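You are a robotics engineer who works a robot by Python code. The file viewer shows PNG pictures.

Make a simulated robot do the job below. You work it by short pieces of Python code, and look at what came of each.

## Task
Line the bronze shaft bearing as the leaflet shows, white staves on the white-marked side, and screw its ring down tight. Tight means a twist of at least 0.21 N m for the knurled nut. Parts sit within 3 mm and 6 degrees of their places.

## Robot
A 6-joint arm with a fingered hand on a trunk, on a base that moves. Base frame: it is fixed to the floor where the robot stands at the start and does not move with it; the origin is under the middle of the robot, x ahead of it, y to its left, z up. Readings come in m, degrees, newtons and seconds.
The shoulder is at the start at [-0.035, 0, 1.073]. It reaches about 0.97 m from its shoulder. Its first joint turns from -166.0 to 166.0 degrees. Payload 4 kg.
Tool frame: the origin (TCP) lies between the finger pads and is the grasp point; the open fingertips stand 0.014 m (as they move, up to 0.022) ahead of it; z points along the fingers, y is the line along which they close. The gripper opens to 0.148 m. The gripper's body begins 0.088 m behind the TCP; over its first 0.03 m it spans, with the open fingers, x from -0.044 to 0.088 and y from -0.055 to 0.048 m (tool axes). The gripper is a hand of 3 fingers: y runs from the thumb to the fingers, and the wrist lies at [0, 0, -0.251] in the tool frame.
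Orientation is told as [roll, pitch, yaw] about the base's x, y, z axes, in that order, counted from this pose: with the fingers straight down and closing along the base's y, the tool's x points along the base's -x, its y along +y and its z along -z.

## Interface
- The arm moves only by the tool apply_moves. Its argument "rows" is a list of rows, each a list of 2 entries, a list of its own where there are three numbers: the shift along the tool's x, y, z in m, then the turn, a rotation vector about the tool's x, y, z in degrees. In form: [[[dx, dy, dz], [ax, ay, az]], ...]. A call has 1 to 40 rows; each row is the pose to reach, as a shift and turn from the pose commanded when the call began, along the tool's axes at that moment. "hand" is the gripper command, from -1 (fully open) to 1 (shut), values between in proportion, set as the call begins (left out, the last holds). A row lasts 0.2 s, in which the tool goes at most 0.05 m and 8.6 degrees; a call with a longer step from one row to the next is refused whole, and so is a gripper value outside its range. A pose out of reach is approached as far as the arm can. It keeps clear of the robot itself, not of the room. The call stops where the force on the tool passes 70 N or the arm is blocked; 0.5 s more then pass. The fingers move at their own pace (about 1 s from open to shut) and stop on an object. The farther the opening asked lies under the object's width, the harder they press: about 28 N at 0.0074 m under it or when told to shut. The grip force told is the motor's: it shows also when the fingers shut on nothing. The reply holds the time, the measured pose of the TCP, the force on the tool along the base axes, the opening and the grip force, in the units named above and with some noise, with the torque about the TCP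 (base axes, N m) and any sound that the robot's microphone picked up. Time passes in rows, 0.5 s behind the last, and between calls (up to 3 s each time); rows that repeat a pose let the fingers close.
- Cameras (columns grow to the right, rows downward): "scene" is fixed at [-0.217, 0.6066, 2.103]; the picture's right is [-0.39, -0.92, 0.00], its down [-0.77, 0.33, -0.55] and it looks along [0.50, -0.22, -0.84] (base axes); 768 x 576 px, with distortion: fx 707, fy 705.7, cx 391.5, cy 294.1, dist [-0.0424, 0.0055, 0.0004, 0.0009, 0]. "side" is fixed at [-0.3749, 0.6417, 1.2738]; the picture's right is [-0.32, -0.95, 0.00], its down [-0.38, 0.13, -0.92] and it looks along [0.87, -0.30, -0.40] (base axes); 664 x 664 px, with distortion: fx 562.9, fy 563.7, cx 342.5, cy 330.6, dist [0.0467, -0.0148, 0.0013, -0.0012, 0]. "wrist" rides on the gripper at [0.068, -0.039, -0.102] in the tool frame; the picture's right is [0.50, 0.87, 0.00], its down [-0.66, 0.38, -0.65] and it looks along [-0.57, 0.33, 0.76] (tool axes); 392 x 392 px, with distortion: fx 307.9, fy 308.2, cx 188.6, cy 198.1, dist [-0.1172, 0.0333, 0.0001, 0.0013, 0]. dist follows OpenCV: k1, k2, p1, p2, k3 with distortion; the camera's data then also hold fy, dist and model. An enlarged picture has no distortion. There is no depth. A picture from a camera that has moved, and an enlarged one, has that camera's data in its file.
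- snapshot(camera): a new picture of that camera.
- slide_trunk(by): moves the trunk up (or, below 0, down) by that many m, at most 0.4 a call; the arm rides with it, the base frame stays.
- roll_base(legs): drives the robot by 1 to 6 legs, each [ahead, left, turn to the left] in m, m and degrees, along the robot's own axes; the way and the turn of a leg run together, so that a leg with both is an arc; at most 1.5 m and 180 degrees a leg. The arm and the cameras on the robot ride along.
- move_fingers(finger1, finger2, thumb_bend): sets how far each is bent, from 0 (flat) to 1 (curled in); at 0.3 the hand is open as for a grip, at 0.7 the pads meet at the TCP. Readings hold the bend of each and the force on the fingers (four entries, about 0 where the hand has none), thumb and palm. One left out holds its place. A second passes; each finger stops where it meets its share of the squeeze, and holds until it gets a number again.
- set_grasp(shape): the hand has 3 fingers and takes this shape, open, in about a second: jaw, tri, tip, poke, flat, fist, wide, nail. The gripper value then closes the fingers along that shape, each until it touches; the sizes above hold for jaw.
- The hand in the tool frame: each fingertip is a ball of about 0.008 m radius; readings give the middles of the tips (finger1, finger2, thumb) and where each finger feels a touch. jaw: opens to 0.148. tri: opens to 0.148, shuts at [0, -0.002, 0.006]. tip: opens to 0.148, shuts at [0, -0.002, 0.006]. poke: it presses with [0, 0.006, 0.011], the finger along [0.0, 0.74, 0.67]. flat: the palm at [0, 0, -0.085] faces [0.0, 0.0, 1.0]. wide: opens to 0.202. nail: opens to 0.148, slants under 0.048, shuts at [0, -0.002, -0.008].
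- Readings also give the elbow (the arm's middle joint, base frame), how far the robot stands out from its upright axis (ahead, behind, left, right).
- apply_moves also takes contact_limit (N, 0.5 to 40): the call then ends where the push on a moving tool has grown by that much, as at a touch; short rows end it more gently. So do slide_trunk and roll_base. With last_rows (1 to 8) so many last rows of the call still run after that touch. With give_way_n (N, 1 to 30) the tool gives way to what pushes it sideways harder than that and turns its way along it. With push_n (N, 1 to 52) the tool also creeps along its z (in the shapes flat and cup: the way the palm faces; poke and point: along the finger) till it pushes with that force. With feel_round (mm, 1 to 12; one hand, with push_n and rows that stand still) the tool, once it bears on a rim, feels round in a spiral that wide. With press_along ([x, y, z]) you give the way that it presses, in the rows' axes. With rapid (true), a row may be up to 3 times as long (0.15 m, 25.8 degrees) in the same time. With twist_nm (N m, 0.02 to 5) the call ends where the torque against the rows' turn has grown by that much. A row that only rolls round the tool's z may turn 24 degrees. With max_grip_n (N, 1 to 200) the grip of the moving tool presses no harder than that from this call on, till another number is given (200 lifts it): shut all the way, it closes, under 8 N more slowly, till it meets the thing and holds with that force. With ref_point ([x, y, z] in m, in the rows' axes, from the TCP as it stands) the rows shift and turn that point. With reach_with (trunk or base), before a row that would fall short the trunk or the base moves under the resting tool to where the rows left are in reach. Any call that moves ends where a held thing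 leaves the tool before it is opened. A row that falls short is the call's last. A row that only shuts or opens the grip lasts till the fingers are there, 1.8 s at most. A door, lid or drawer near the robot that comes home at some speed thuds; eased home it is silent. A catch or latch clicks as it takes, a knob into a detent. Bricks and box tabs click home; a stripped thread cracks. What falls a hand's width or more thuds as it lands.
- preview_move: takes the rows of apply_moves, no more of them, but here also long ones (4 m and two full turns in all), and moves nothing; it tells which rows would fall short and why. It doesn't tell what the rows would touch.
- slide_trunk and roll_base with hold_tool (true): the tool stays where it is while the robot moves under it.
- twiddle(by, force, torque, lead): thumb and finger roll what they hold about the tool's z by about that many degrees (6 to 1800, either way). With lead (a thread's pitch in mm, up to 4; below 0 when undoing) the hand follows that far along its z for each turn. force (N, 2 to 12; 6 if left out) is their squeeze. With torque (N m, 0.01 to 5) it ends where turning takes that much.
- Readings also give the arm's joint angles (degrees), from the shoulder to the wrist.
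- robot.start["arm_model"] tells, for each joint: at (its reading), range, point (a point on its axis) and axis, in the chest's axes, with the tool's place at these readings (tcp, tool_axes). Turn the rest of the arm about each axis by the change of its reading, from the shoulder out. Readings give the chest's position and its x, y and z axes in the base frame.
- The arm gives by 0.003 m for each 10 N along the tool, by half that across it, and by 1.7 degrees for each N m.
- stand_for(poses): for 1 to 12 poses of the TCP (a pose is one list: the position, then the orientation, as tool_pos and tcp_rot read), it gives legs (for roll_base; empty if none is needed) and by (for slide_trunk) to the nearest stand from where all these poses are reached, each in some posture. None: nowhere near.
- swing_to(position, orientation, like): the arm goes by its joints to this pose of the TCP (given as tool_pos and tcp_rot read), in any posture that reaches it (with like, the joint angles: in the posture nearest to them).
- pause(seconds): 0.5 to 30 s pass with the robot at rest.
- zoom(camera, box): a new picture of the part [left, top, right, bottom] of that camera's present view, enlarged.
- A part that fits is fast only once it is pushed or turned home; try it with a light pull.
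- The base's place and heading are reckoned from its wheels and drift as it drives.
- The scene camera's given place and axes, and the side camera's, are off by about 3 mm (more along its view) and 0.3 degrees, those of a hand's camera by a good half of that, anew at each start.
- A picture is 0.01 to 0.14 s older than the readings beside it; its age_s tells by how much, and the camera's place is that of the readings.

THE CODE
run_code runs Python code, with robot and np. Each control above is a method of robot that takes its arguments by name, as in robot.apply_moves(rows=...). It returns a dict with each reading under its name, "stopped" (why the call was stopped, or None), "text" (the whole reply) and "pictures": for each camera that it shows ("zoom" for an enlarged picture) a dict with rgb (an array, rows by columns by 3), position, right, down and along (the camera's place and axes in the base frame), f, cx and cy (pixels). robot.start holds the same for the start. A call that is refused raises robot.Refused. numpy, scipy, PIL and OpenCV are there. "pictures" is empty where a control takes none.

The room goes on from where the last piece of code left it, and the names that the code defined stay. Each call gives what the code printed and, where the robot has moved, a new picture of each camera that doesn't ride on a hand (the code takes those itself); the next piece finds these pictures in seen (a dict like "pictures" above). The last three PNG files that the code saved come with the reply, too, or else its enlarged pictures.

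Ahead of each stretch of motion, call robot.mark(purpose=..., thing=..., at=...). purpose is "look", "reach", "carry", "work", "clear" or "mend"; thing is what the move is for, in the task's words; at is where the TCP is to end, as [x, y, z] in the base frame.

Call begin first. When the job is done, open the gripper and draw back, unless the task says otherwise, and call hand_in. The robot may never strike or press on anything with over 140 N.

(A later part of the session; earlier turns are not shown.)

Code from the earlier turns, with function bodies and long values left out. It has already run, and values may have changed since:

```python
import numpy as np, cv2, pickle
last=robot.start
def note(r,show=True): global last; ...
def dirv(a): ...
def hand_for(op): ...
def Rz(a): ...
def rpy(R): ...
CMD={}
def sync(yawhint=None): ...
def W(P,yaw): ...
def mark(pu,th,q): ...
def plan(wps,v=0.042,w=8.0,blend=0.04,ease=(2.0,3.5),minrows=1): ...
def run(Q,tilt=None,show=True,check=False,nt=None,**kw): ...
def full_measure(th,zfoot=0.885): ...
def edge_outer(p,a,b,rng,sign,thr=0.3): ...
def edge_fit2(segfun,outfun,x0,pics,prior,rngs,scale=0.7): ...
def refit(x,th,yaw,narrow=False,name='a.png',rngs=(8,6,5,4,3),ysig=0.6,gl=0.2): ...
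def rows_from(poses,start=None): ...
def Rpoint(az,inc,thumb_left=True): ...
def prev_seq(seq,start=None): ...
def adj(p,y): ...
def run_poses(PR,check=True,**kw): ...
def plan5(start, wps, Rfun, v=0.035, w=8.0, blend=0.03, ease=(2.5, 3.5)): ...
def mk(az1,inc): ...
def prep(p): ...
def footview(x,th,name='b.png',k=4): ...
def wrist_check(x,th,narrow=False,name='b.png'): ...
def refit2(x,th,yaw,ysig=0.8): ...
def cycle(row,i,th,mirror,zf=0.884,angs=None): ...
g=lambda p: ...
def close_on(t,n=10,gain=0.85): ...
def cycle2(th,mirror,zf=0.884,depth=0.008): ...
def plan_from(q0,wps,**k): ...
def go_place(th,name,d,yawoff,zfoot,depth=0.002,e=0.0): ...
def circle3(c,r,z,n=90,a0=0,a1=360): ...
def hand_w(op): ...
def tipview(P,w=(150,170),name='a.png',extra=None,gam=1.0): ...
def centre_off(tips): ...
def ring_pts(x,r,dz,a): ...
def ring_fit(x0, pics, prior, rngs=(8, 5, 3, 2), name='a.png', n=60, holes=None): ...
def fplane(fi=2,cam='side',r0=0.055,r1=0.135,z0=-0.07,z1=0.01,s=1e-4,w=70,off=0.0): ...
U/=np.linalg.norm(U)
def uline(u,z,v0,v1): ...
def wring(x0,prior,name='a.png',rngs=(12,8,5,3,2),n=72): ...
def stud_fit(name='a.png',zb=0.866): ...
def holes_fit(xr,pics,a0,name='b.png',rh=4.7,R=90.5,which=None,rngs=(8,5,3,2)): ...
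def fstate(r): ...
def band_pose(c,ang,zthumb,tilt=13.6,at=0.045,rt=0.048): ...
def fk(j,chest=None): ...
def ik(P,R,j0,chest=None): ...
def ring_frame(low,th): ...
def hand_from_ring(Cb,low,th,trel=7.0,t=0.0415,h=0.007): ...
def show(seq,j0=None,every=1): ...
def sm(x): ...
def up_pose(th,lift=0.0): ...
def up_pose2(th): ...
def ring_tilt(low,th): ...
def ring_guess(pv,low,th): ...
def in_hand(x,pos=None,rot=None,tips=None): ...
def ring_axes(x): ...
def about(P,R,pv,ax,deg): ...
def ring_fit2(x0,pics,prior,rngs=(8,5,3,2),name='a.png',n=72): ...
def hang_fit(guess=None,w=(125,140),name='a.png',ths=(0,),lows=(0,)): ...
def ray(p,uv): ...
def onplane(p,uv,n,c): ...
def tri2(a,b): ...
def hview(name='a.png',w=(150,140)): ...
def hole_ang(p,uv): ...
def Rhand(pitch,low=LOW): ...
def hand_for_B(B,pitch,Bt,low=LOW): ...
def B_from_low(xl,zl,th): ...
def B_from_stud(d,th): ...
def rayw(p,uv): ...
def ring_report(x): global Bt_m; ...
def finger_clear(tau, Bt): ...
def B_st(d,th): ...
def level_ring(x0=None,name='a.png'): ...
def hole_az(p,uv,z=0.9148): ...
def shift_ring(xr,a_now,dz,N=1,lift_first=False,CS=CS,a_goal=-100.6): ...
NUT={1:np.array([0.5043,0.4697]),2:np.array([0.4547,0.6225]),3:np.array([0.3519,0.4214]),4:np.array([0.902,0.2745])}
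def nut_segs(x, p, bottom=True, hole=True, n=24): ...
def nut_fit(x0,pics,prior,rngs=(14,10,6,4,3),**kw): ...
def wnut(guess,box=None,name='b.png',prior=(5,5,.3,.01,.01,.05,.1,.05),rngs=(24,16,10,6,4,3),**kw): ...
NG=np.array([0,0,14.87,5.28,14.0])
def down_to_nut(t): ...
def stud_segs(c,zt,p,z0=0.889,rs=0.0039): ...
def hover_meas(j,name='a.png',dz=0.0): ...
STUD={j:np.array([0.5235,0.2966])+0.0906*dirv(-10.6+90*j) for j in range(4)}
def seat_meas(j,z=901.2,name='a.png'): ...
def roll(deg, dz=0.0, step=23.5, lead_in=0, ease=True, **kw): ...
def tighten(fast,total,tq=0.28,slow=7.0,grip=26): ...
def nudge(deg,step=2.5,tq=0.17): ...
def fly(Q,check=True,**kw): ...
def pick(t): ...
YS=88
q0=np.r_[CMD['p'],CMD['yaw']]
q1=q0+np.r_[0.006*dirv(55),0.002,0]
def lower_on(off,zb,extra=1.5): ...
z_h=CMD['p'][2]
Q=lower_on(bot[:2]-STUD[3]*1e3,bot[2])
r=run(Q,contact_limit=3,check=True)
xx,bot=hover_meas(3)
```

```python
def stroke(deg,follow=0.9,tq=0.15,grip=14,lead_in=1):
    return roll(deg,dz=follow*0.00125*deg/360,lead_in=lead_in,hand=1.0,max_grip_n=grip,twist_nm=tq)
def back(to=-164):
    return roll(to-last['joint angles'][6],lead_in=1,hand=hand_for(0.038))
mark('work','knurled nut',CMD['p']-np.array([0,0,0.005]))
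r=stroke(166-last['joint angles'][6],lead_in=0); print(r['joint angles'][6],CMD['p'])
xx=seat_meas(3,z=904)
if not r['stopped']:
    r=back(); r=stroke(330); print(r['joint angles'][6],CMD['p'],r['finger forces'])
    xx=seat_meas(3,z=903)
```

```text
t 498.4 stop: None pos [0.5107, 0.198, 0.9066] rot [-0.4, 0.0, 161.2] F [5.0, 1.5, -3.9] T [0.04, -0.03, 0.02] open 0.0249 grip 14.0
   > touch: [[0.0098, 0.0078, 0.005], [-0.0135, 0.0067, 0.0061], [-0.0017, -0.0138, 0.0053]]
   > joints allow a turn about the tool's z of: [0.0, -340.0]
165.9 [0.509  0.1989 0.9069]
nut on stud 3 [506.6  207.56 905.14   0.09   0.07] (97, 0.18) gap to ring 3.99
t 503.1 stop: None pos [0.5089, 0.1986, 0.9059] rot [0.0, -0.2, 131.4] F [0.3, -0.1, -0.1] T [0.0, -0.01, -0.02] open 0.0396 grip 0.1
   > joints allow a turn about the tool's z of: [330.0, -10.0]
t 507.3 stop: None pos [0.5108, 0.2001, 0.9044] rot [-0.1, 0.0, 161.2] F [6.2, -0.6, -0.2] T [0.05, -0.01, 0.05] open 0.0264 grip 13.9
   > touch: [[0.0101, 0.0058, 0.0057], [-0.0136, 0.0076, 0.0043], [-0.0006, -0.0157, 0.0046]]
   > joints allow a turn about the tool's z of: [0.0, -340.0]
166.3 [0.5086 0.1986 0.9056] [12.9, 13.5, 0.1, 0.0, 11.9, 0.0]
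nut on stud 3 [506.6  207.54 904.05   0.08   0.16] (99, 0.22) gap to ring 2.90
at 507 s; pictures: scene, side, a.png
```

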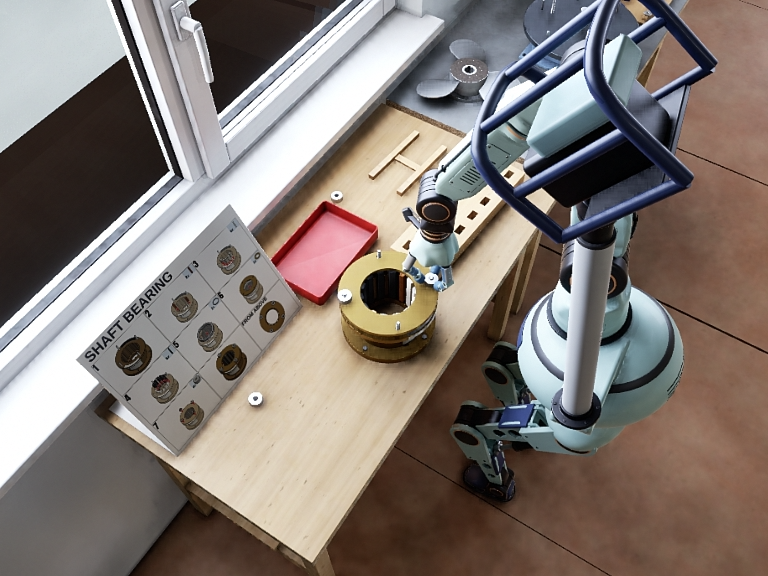

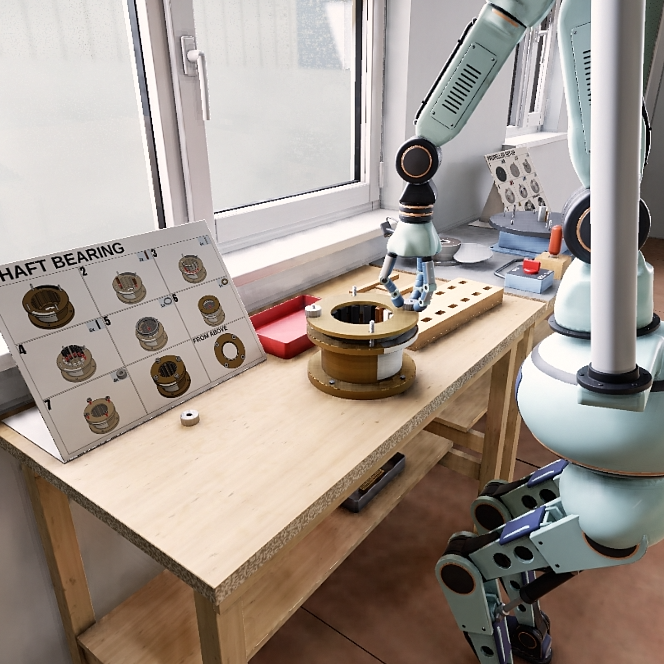

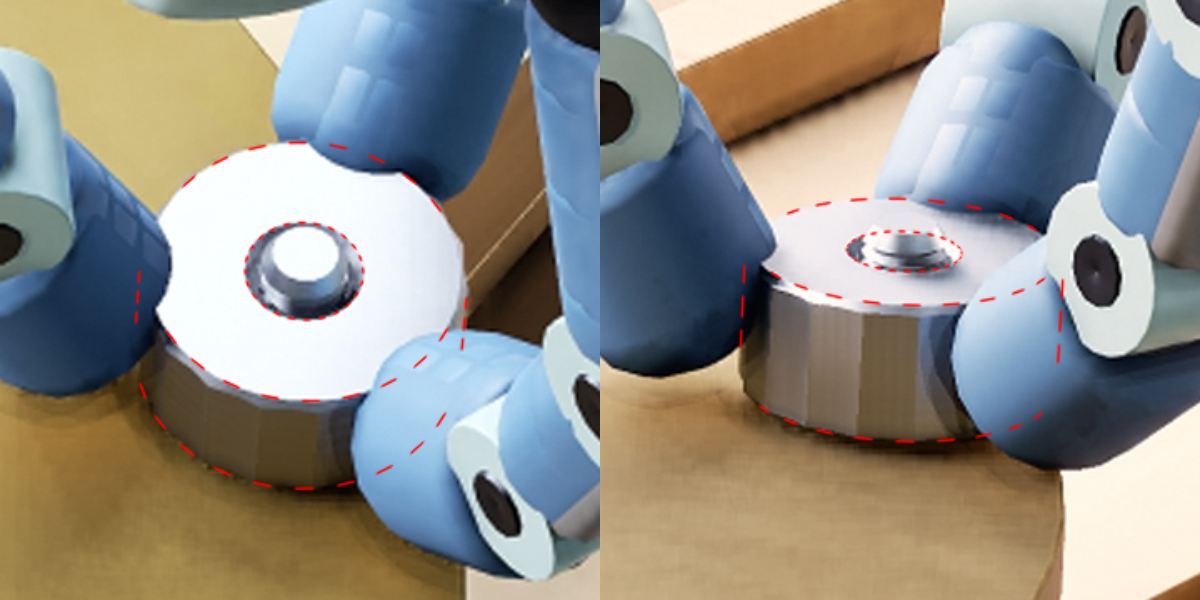

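```python
def roll(deg,dz=0.0,step=23.5,lead_in=0,ease=True,shift=(0,0,0),**kw):
    n=int(np.ceil(abs(deg)/step)); sp=np.ones(n)
    if ease and n>=3:
        n=int(np.ceil(abs(deg)/step+0.9)); sp=np.ones(n); sp[0]=sp[-1]=0.55
    f=np.cumsum(sp)/sp.sum(); s=CMD['R'].T@np.array(shift,float); s=[float(v) for v in s]
    rows=[[s,[0,0,0]]]*lead_in+[[[s[0],s[1],s[2]+float(dz*u)],[0,0,float(deg*u)]] for u in f]
    j6=last['joint angles'][6]; r=note(robot.apply_moves(rows=rows,**kw)); y=CMD['yaw']-(r['joint angles'][6]-j6); sync(y); return r
def back(to=-166,shift=(0,0,0)):
    return roll(to-last['joint angles'][6],lead_in=1,hand=hand_for(0.038),shift=shift)
for sh in ((0.001,0,0),(0,0,0)):
    r=back(shift=sh); r=stroke(334,grip=16); print(r['joint angles'][6],CMD['p'],r['finger forces'])
    xx=seat_meas(3,z=901.5)
    if r['stopped']: break
x,pics=level_ring(np.r_[523.3,296.6,887.5,0,0,103.2,57.85,7.8],'b.png')
```

```text
t 512.5 stop: None pos [0.5084, 0.1983, 0.9053] rot [0.2, 0.1, 133.7] F [0.1, -0.2, -0.7] T [0.06, 0.0, 0.01] open 0.0397 grip 0.0
   > joints allow a turn about the tool's z of: [340.0, 0.0]
t 516.8 stop: None pos [0.512, 0.1995, 0.9048] rot [0.0, -0.2, 159.1] F [4.2, 0.3, 0.1] T [0.05, -0.01, 0.01] open 0.0272 grip 16.1
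   > touch: [[0.009, 0.0063, 0.0051], [-0.0151, 0.0067, 0.005], [-0.0018, -0.014, 0.0037]]
   > joints allow a turn about the tool's z of: [0.0, -340.0]
167.5 [0.5096 0.1985 0.9048] [13.0, 15.0, 0.1, 0.0, 11.2, 0.0]
nut on stud 3 [506.64 207.51 902.94  -0.09   0.18] (95, 0.24) gap to ring 1.79
t 521.6 stop: None pos [0.5093, 0.1984, 0.9045] rot [0.0, -0.2, 133.4] F [-0.2, -0.1, -0.2] T [0.0, -0.01, 0.02] open 0.039 grip 0.0
   > joints allow a turn about the tool's z of: [340.0, 0.0]
t 525.9 stop: None pos [0.5115, 0.199, 0.9034] rot [0.0, 0.1, 158.9] F [4.5, 2.1, 0.4] T [0.04, 0.03, 0.03] open 0.0251 grip 15.6
   > touch: [[0.0094, 0.0064, 0.0055], [-0.0148, 0.0079, 0.0055], [-0.0021, -0.0149, 0.0052]]
   > joints allow a turn about the tool's z of: [0.0, -340.0]
168.8 [0.5095 0.1985 0.9039] [12.9, 16.4, 0.1, 0.0, 15.1, 0.0]
nut on stud 3 [506.61 207.52 901.87  -0.26   0.04] (96, 0.26) gap to ring 0.72
ring [524.78 297.63 887.36  -0.2    0.07] (385, 0.17)
at 529 s; pictures: scene, side, a.png, b.png
```

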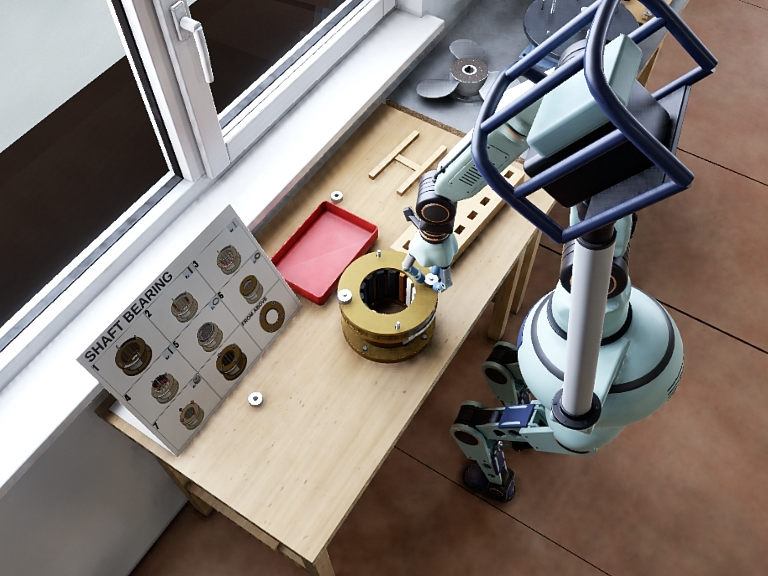

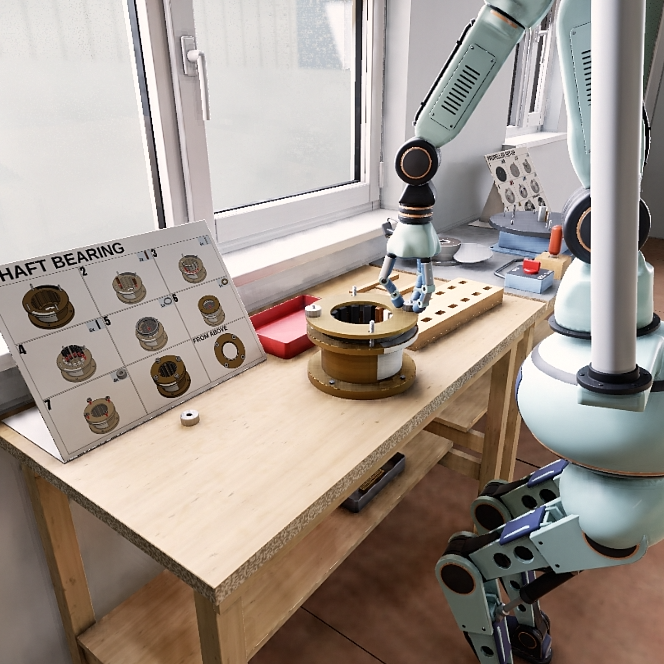

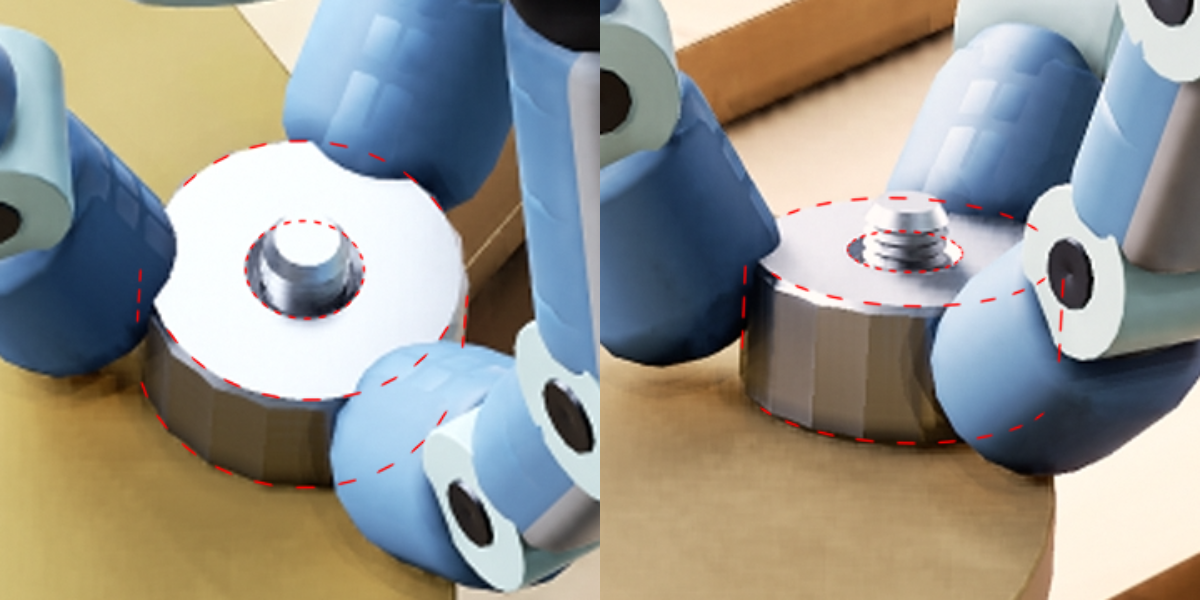

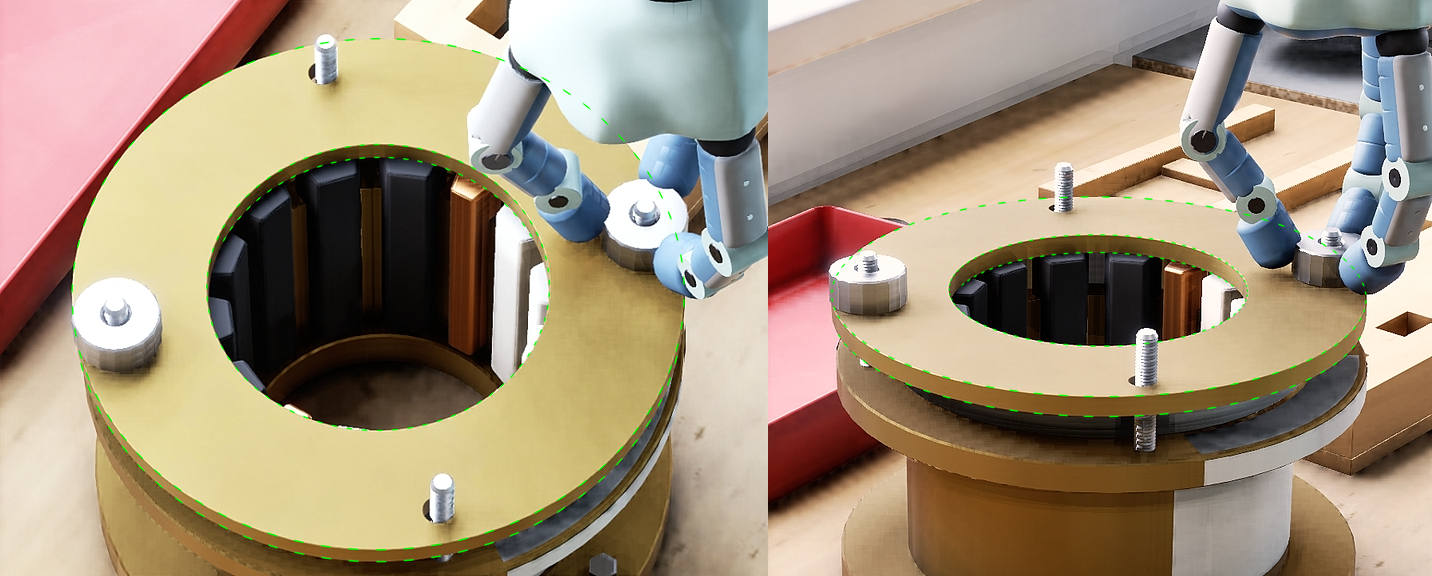

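```python
def tighten(fast,total,tq=0.33,slow=5.0,grip=26,dz=None):
    A=list(np.linspace(0,fast,int(np.ceil(fast/23))+1)[1:]) if fast>0 else []
    a=fast
    for st in (14,9)+(slow,)*40:
        a+=st
        if a>total: break
        A.append(a)
    A=A[:39]; dz=0.00125*0.8*fast/360 if dz is None else dz
    rows=[[[0,0,0],[0,0,0]]]+[[[0,0,float(dz*min(1,a/max(fast,1)))],[0,0,float(a)]] for a in A]
    j6=last['joint angles'][6]; r=note(robot.apply_moves(rows=rows,hand=1.0,max_grip_n=grip,twist_nm=tq)); d=r['joint angles'][6]-j6; sync(CMD['yaw']-d); print('turned %.1f'%d); return r
r=back(-168.5,shift=(0.0005,0.0002,0))
r=tighten(255,170.5-last['joint angles'][6]); fstate(r); print(r['joint angles'][6])
xx=seat_meas(3,z=900.8)
```

```text
t 534.1 stop: None pos [0.5094, 0.1992, 0.9037] rot [0.1, 0.1, 136.4] F [-0.1, 0.8, 0.7] T [0.0, 0.01, 0.0] open 0.0401 grip 0.2
   > joints allow a turn about the tool's z of: [340.0, 0.0]
t 537.9 stop: stopped in row 15: the torque grew by the amount asked; the commanded pose is now the measured one pos [0.5077, 0.2026, 0.9008] rot [-0.3, 0.2, -118.9] F [0.2, 5.4, 0.2] T [0.02, 0.05, 0.36] open 0.0243 grip 26.2
   > touch: [[0.0131, 0.0013, 0.0035], [-0.0091, 0.0108, 0.0046], [0.0014, -0.0141, 0.0052]]
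   > joints allow a turn about the tool's z of: [80.0, -260.0]
   > stopped in row 15: the torque grew by the amount asked; the commanded pose is now the measured one
turned 255.0
a [18.1 18.7 18.3] z [3.9 3.6 5.3] bend [0.67, 0.65, 0.63] forces [28.2, 30.1, 0.0, 0.0, 25.7, 0.0] [[0.0181, 0.0012, 0.0039], [-0.0117, 0.0146, 0.0036], [-0.0009, -0.0183, 0.0053]]
85.8
nut on stud 3 [506.7  207.43 901.13  -0.33  -0.21] (47, 0.41) gap to ring -0.02
at 538 s; pictures: scene, side, a.png
```

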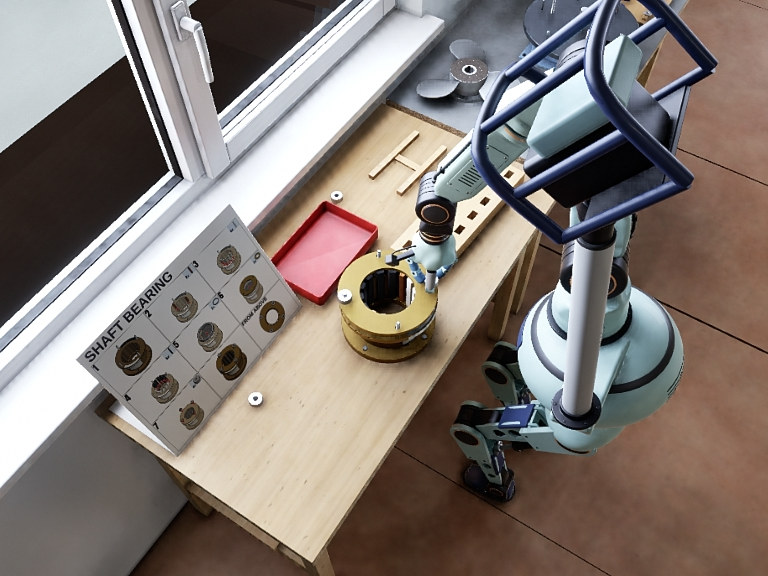

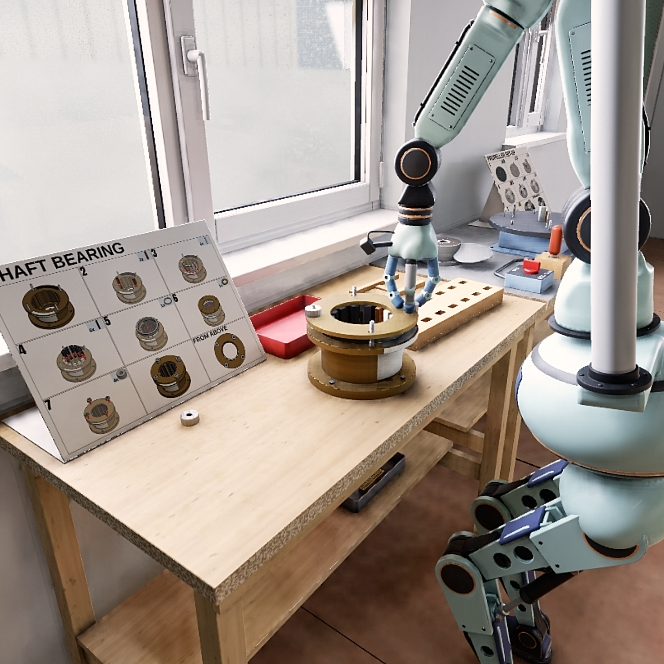

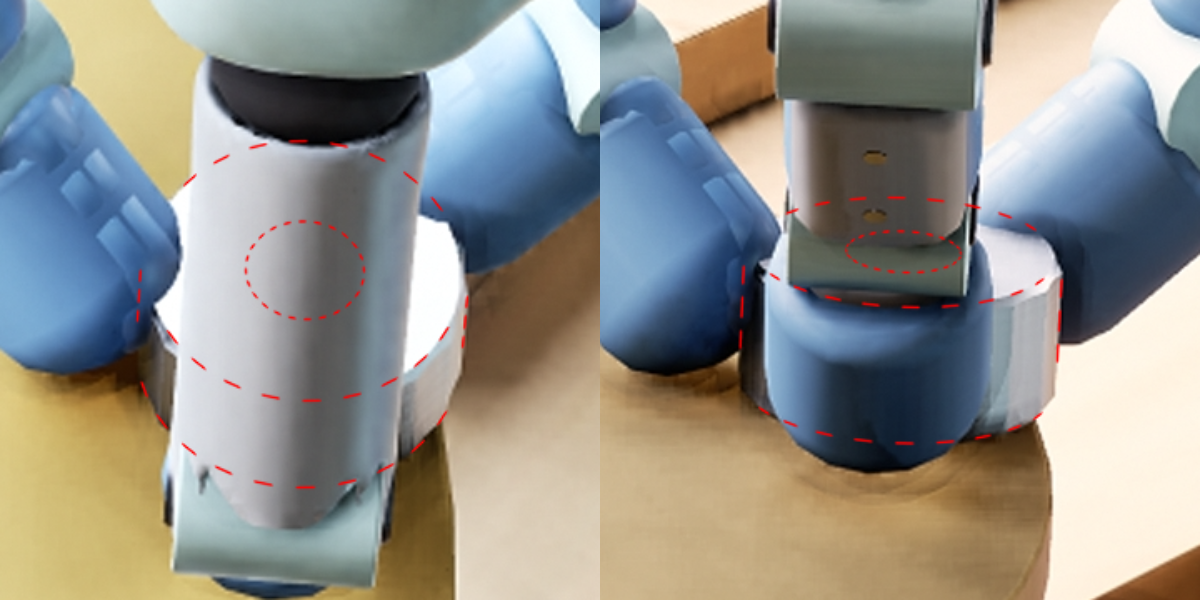

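```python
CMD['yaw']=rpy(CMD['R'])[2]; q0=np.r_[CMD['p'],CMD['yaw']]; Y2=-10
qn=W(np.r_[NUT[2]+np.array([-0.004,0.0025]),0.803],Y2)
Q=plan([q0+np.array([0,0,0.045,7]),np.r_[qn[:2]-0.01*U,0.935,Y2-22],qn],w=8.2,blend=[0.015,0.05],ease=(1.6,3.0)); Q=np.vstack([q0,Q]); print(len(Q)); print(np.round(Q[[0,1,2,3,4,-6,-5,-4,-3]],3))
mark('reach','knurled nut',W(np.r_[NUT[2],0.777],Y2))
r=run(Q,hand=hand_for(0.048),max_grip_n=12,check=True,nt=(3,len(Q))); fstate(r); print(rpy(CMD['R']),CMD['yaw'])
xx,t=wnut(np.r_[NUT[2]*1e3+np.array([-4,2.5]),775.3,NG])
x,pics=level_ring(np.r_[524.3,297,887.2,0,0,103.2,57.85,7.8],'a.png')
x3=seat_meas(3,z=900.8,name='c.png'); x1=seat_meas(1,z=900.8,name='d.png')
```

```text
18
[[   0.509    0.201    0.902 -119.14 ]
 [   0.509    0.201    0.908 -118.144]
 [   0.509    0.204    0.943 -111.938]
 [   0.503    0.242    0.946 -103.98 ]
 [   0.497    0.283    0.945  -96.062]
 [   0.451    0.6      0.923  -32.581]
 [   0.451    0.614    0.89   -24.667]
 [   0.454    0.616    0.849  -17.92 ]
 [   0.455    0.617    0.818  -12.9  ]]
t 543.1 stop: None pos [0.4544, 0.617, 0.8039] rot [-0.1, -0.2, -10.7] F [0.3, -0.1, 0.0] T [-0.04, 0.02, 0.0] open 0.048 grip 0.1
   > joints allow a turn about the tool's z of: [170.0, -170.0]
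a [32.1 32.2 32.3] z [5.6 5.6 5.7] bend [0.57, 0.57, 0.57] forces [0.0, 0.0, 0.0, 0.0, 0.1, 0.0] [[0.0283, 0.0152, 0.0056], [-0.028, 0.016, 0.0056], [-0.0008, -0.0323, 0.0057]]
[  0.    0.  -10.3] -10.3
wrist nut [451.64 625.41 774.84   0.     0.  ] (54, 0.16) in tool [-0.51  0.43 28.16]
ring [524.65 297.65 887.13   0.02   0.02] (319, 0.19)
nut on stud 3 [506.67 207.53 901.13  -0.1    0.14] (106, 0.26) gap to ring -0.02
nut on stud 1 [540.18 385.61 901.03  -0.02  -0.18] (99, 0.32) gap to ring -0.12
at 543 s; pictures: scene, side, a.png, c.png, d.png
```

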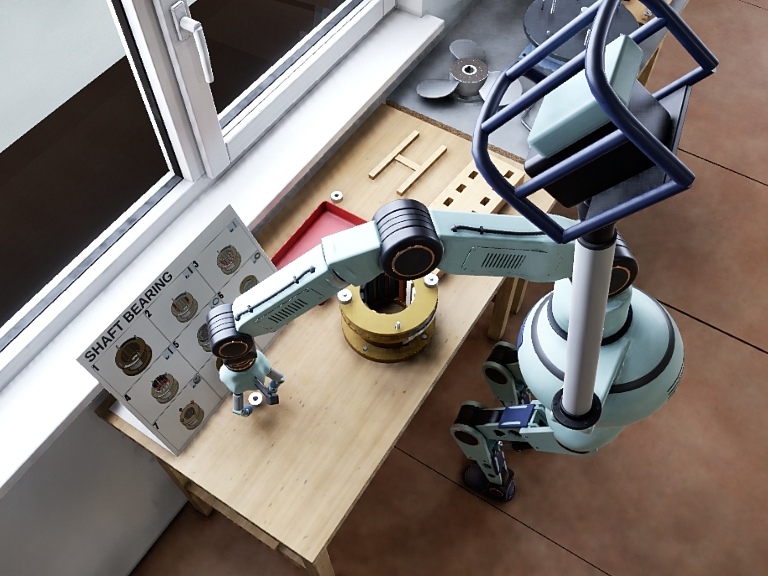

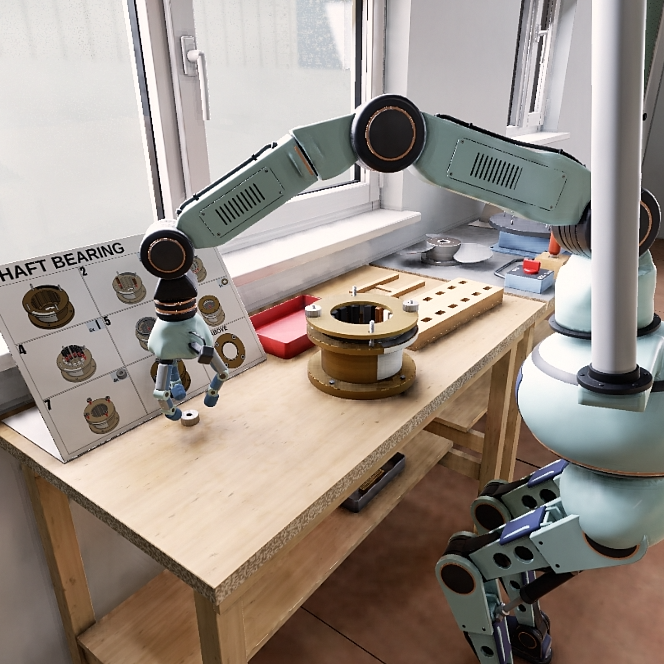

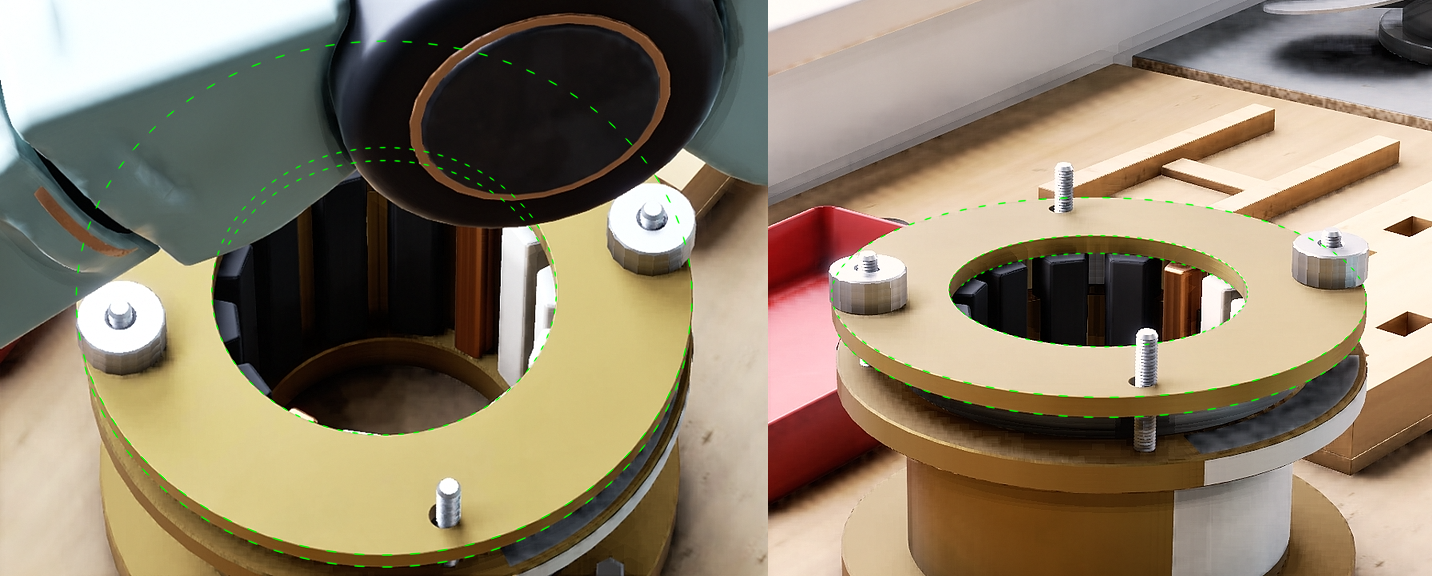

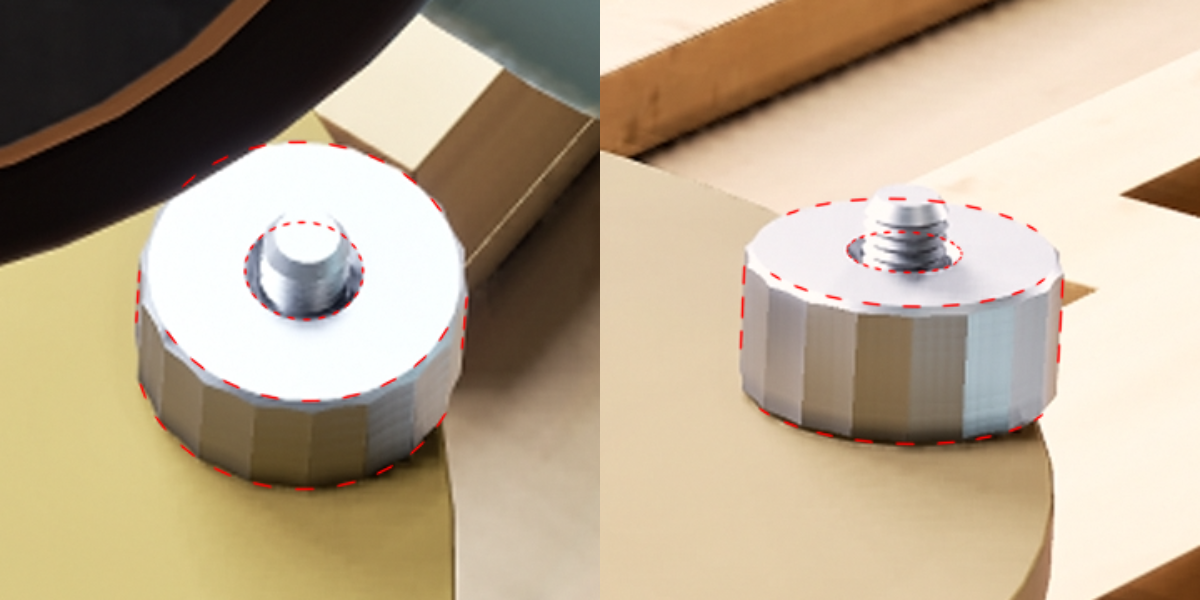

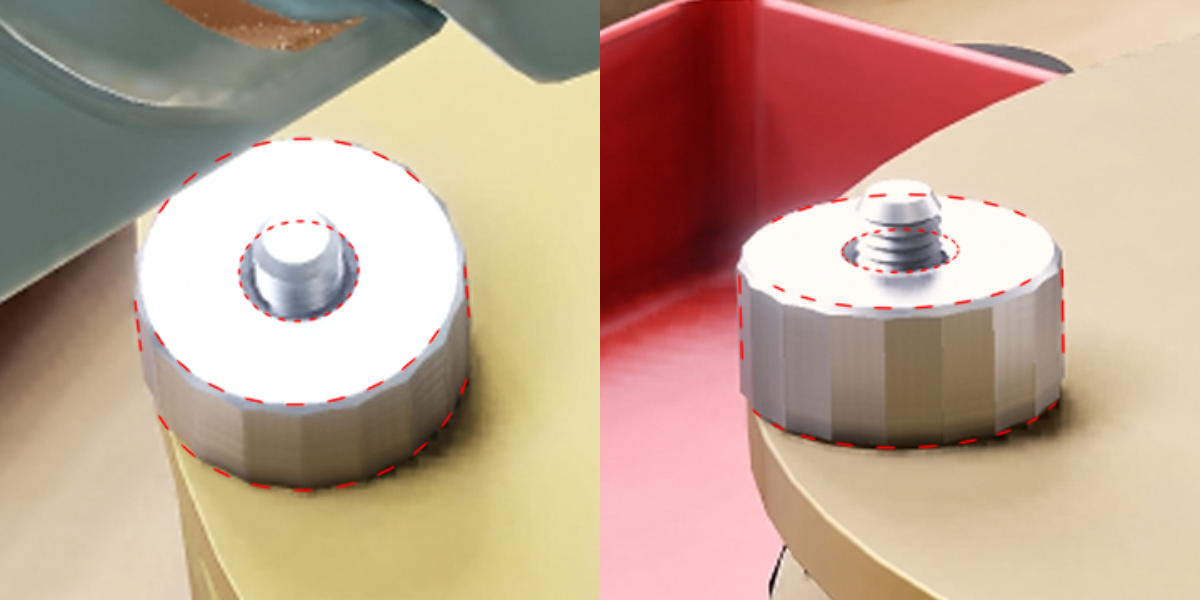

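```python
pick(t)
q0=np.r_[CMD['p'],CMD['yaw']]; YS=96; qh=W(np.r_[STUD[2]+np.array([-0.0012,0.0003]),0.930],YS)
Q=plan([np.r_[q0[:2]-0.012*U,0.945,q0[3]+30],qh+np.array([0,0,0.018,-5]),qh],w=8.2,blend=[0.06,0.025],ease=(2.0,3.5)); print(len(Q))
mark('carry','knurled nut',W(np.r_[STUD[2],0.907],YS))
r=run(np.vstack([Q,Q[-1:]]),check=True); fstate(r); print(r['joint angles'])
xx,bot=hover_meas(2)
```

```text
t 544.8 stop: None pos [0.4562, 0.6192, 0.7759] rot [-0.1, -0.1, -10.0] F [-0.1, 0.6, -0.7] T [-0.02, 0.01, 0.01] open 0.048 grip 0.1
   > joints allow a turn about the tool's z of: [170.0, -170.0]
t 546.3 stop: None pos [0.4562, 0.6191, 0.7758] rot [-0.1, -0.1, -10.0] F [-0.7, 0.9, -0.2] T [0.01, 0.01, 0.02] open 0.0237 grip 8.2
   > mean force: [0.03, 0.07, 0.13]
   > touch: [[0.0121, 0.0058, 0.0063], [-0.0155, 0.0082, 0.0057], [-0.0001, -0.013, 0.0061]]
   > joints allow a turn about the tool's z of: [170.0, -170.0]
a [19.8 22.8 19. ] z [6.2 6.6 6. ] bend [0.64, 0.62, 0.64] forces [4.8, 5.3, 0.0, 0.0, 6.1, 0.0] [[0.0172, 0.0099, 0.0062], [-0.0191, 0.0124, 0.0066], [-0.0005, -0.019, 0.006]]
17
t 550.1 stop: None pos [0.4351, 0.3073, 0.93] rot [0.2, 0.0, 95.7] F [-0.7, 0.1, -0.7] T [0.02, -0.02, -0.01] open 0.0229 grip 11.9
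   > touch: [[0.0116, 0.0049, 0.0049], [-0.0145, 0.0071, 0.006], [0.0001, -0.0139, 0.0049]]
   > joints allow a turn about the tool's z of: [270.0, -70.0]
a [17.8 21.8 19. ] z [5.1 5.9 6. ] bend [0.64, 0.63, 0.64] forces [9.5, 10.0, 0.1, 0.1, 13.1, 0.0] [[0.0153, 0.009, 0.0051], [-0.0185, 0.0115, 0.0059], [-0.0005, -0.019, 0.006]]
[-36.6, 4.2, 0.0, 129.8, -9.2, 38.7, -104.2]
nut top [434.06 313.56 929.56  -0.53   0.96] (92, 0.19) bottom [433.83 313.43 915.56] stud [434.45 313.27] offset [-0.62  0.17]
at 550 s; pictures: scene, side, a.png
```

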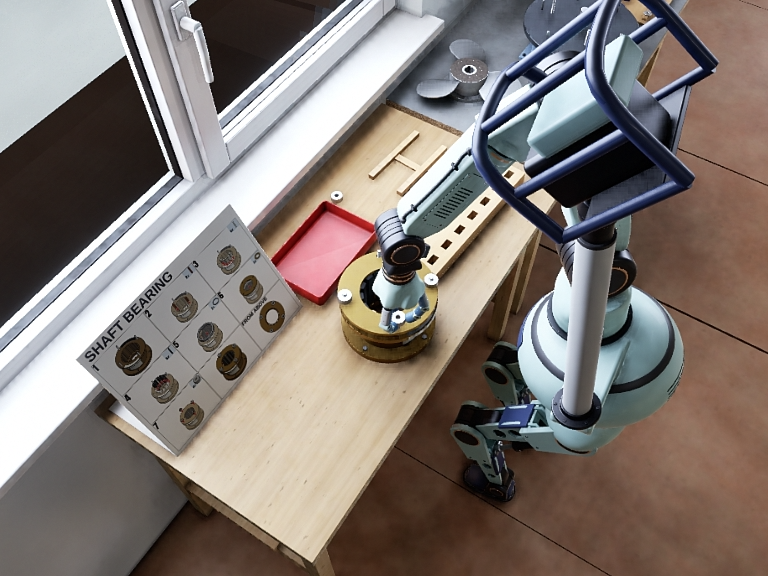

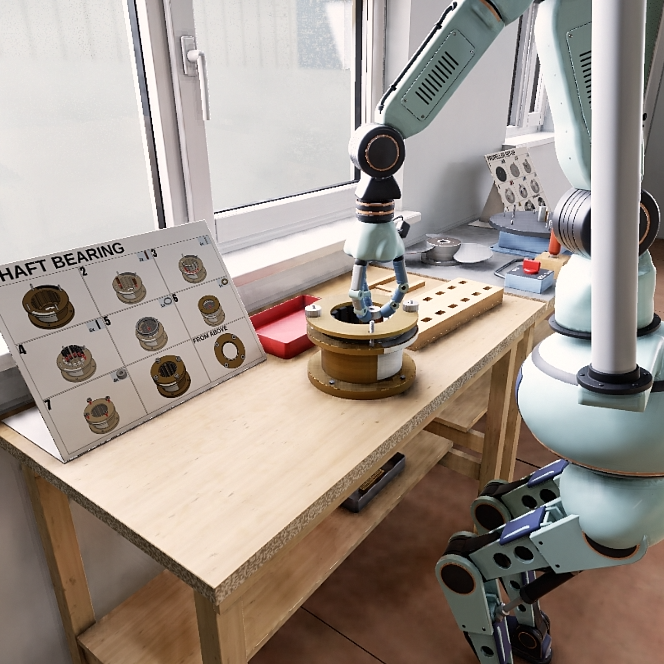

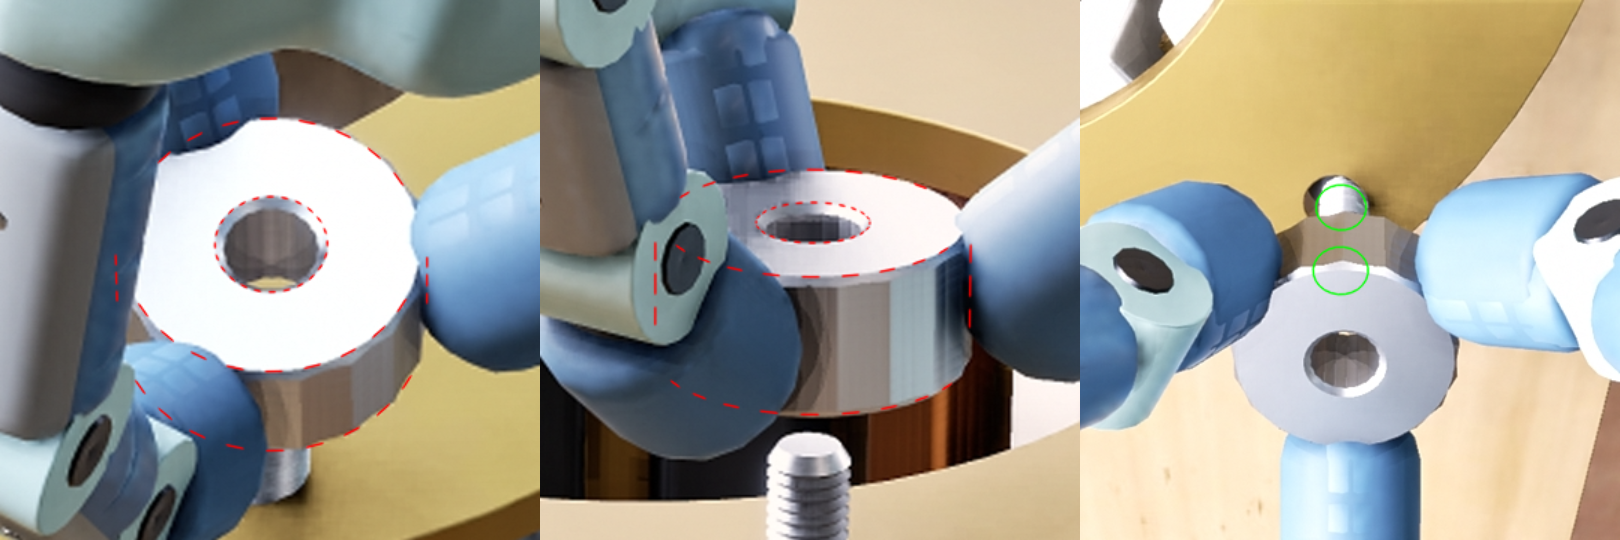

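```python
STUD={j:np.array([0.5234,0.2966])+0.0906*dirv(-10.66+90*j) for j in range(4)}
z_h=CMD['p'][2]; Q=lower_on(bot[:2]-STUD[2]*1e3,bot[2])
r=run(Q,contact_limit=3,check=True); fstate(r); print('sunk',(z_h-CMD['p'][2])*1e3,'expected',bot[2]-892.2,r['joint angles'],CMD['p'])
xx,bot=hover_meas(2)
```

```text
t 552.7 stop: stopped in row 11: the force on the tool changed by as much as was asked; the commanded pose now lies on the row's line, as far along as the tool got pos [0.4365, 0.3069, 0.9077] rot [0.2, 0.0, 95.7] F [-3.3, 0.5, -0.4] T [-0.02, 0.01, -0.03] open 0.0242 grip 12.1
   > touch: [[0.0131, 0.0047, 0.0059], [-0.015, 0.0061, 0.0053], [-0.0002, -0.0135, 0.0057]]
   > joints allow a turn about the tool's z of: [270.0, -70.0]
   > stopped in row 11: the force on the tool changed by as much as was asked; the commanded pose now lies on the row's line, as far along as the tool got
a [17.8 21.  19. ] z [5.1 5.1 6. ] bend [0.65, 0.63, 0.64] forces [10.4, 11.1, 0.0, 0.0, 12.8, 0.1] [[0.0153, 0.009, 0.0051], [-0.0183, 0.0103, 0.0051], [-0.0005, -0.019, 0.006]]
sunk 21.56165233109064 expected 23.364913990031937 [-36.0, 6.9, 0.0, 130.8, -9.9, 34.9, -103.8] [0.4374 0.3059 0.9079]
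nut top [435.   313.28 907.91  -1.27   1.25] (86, 0.2) bottom [434.69 312.97 893.92] stud [434.36 313.36] offset [ 0.33 -0.39]
at 553 s; pictures: scene, side, a.png
```

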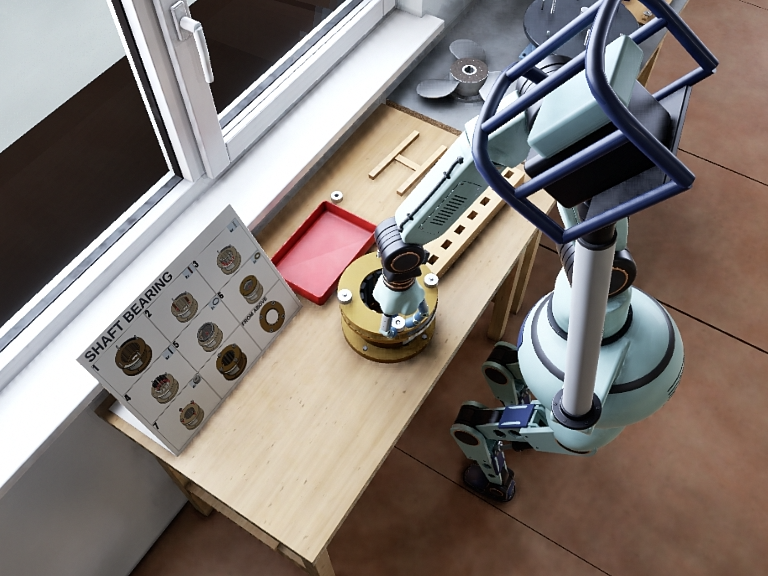

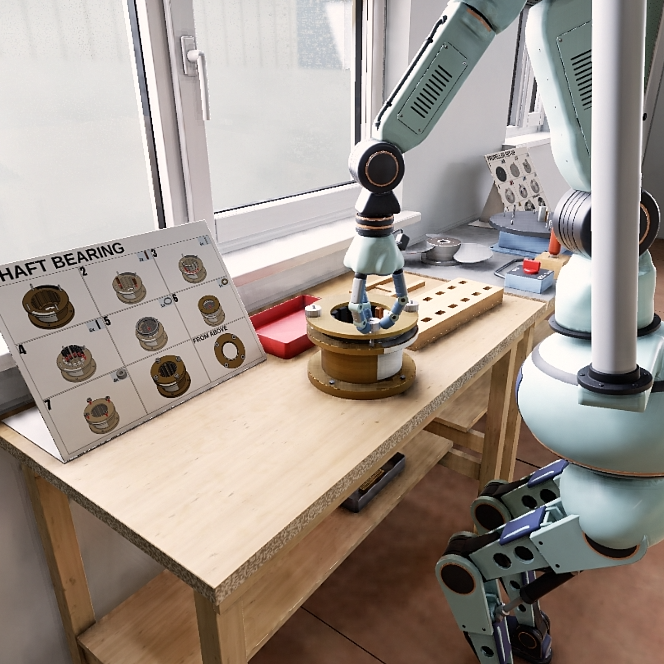

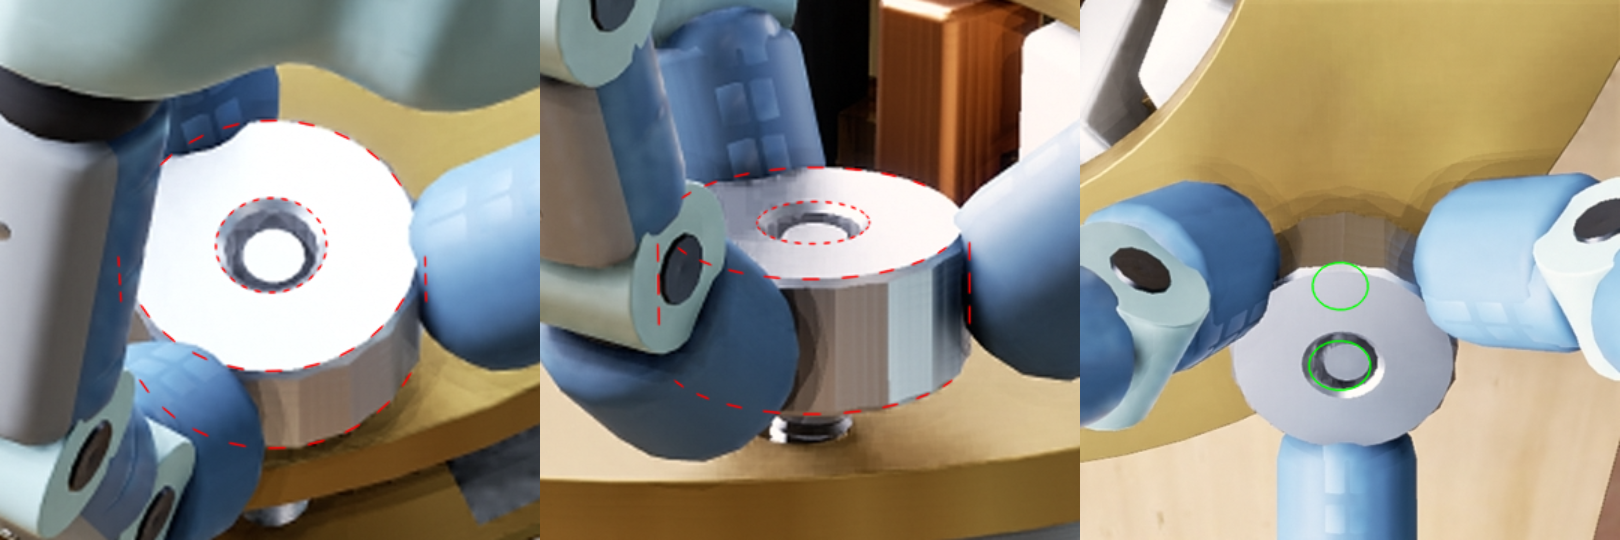

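```python
q0=np.r_[CMD['p'],CMD['yaw']]; Q=np.array([q0+np.array([-0.0011,0.0002,-z/1e3,0]) for z in (0.5,1.1,1.7)])
r=run(Q); fstate(r); print(CMD['p'])
xx,bot=hover_meas(2)
```

```text
t 553.4 stop: None pos [0.4365, 0.3072, 0.9064] rot [0.1, 0.0, 95.7] F [-1.1, -0.7, -2.0] T [0.03, -0.04, 0.0] open 0.0242 grip 11.8
   > touch: [[0.0129, 0.0051, 0.0044], [-0.0144, 0.006, 0.005], [-0.0007, -0.0143, 0.0057]]
   > joints allow a turn about the tool's z of: [270.0, -70.0]
a [18.7 21.  19. ] z [5.3 5.1 6. ] bend [0.65, 0.63, 0.64] forces [9.9, 10.5, 0.1, 0.1, 13.3, 0.0] [[0.0165, 0.0087, 0.0053], [-0.0183, 0.0103, 0.0051], [-0.0005, -0.019, 0.006]]
[0.4363 0.3061 0.9062]
nut top [434.42 313.27 906.11  -0.11  -0.19] (92, 0.19) bottom [434.47 313.24 892.11] stud [434.36 313.36] offset [ 0.1  -0.12]
at 553 s; pictures: scene, side, a.png
```

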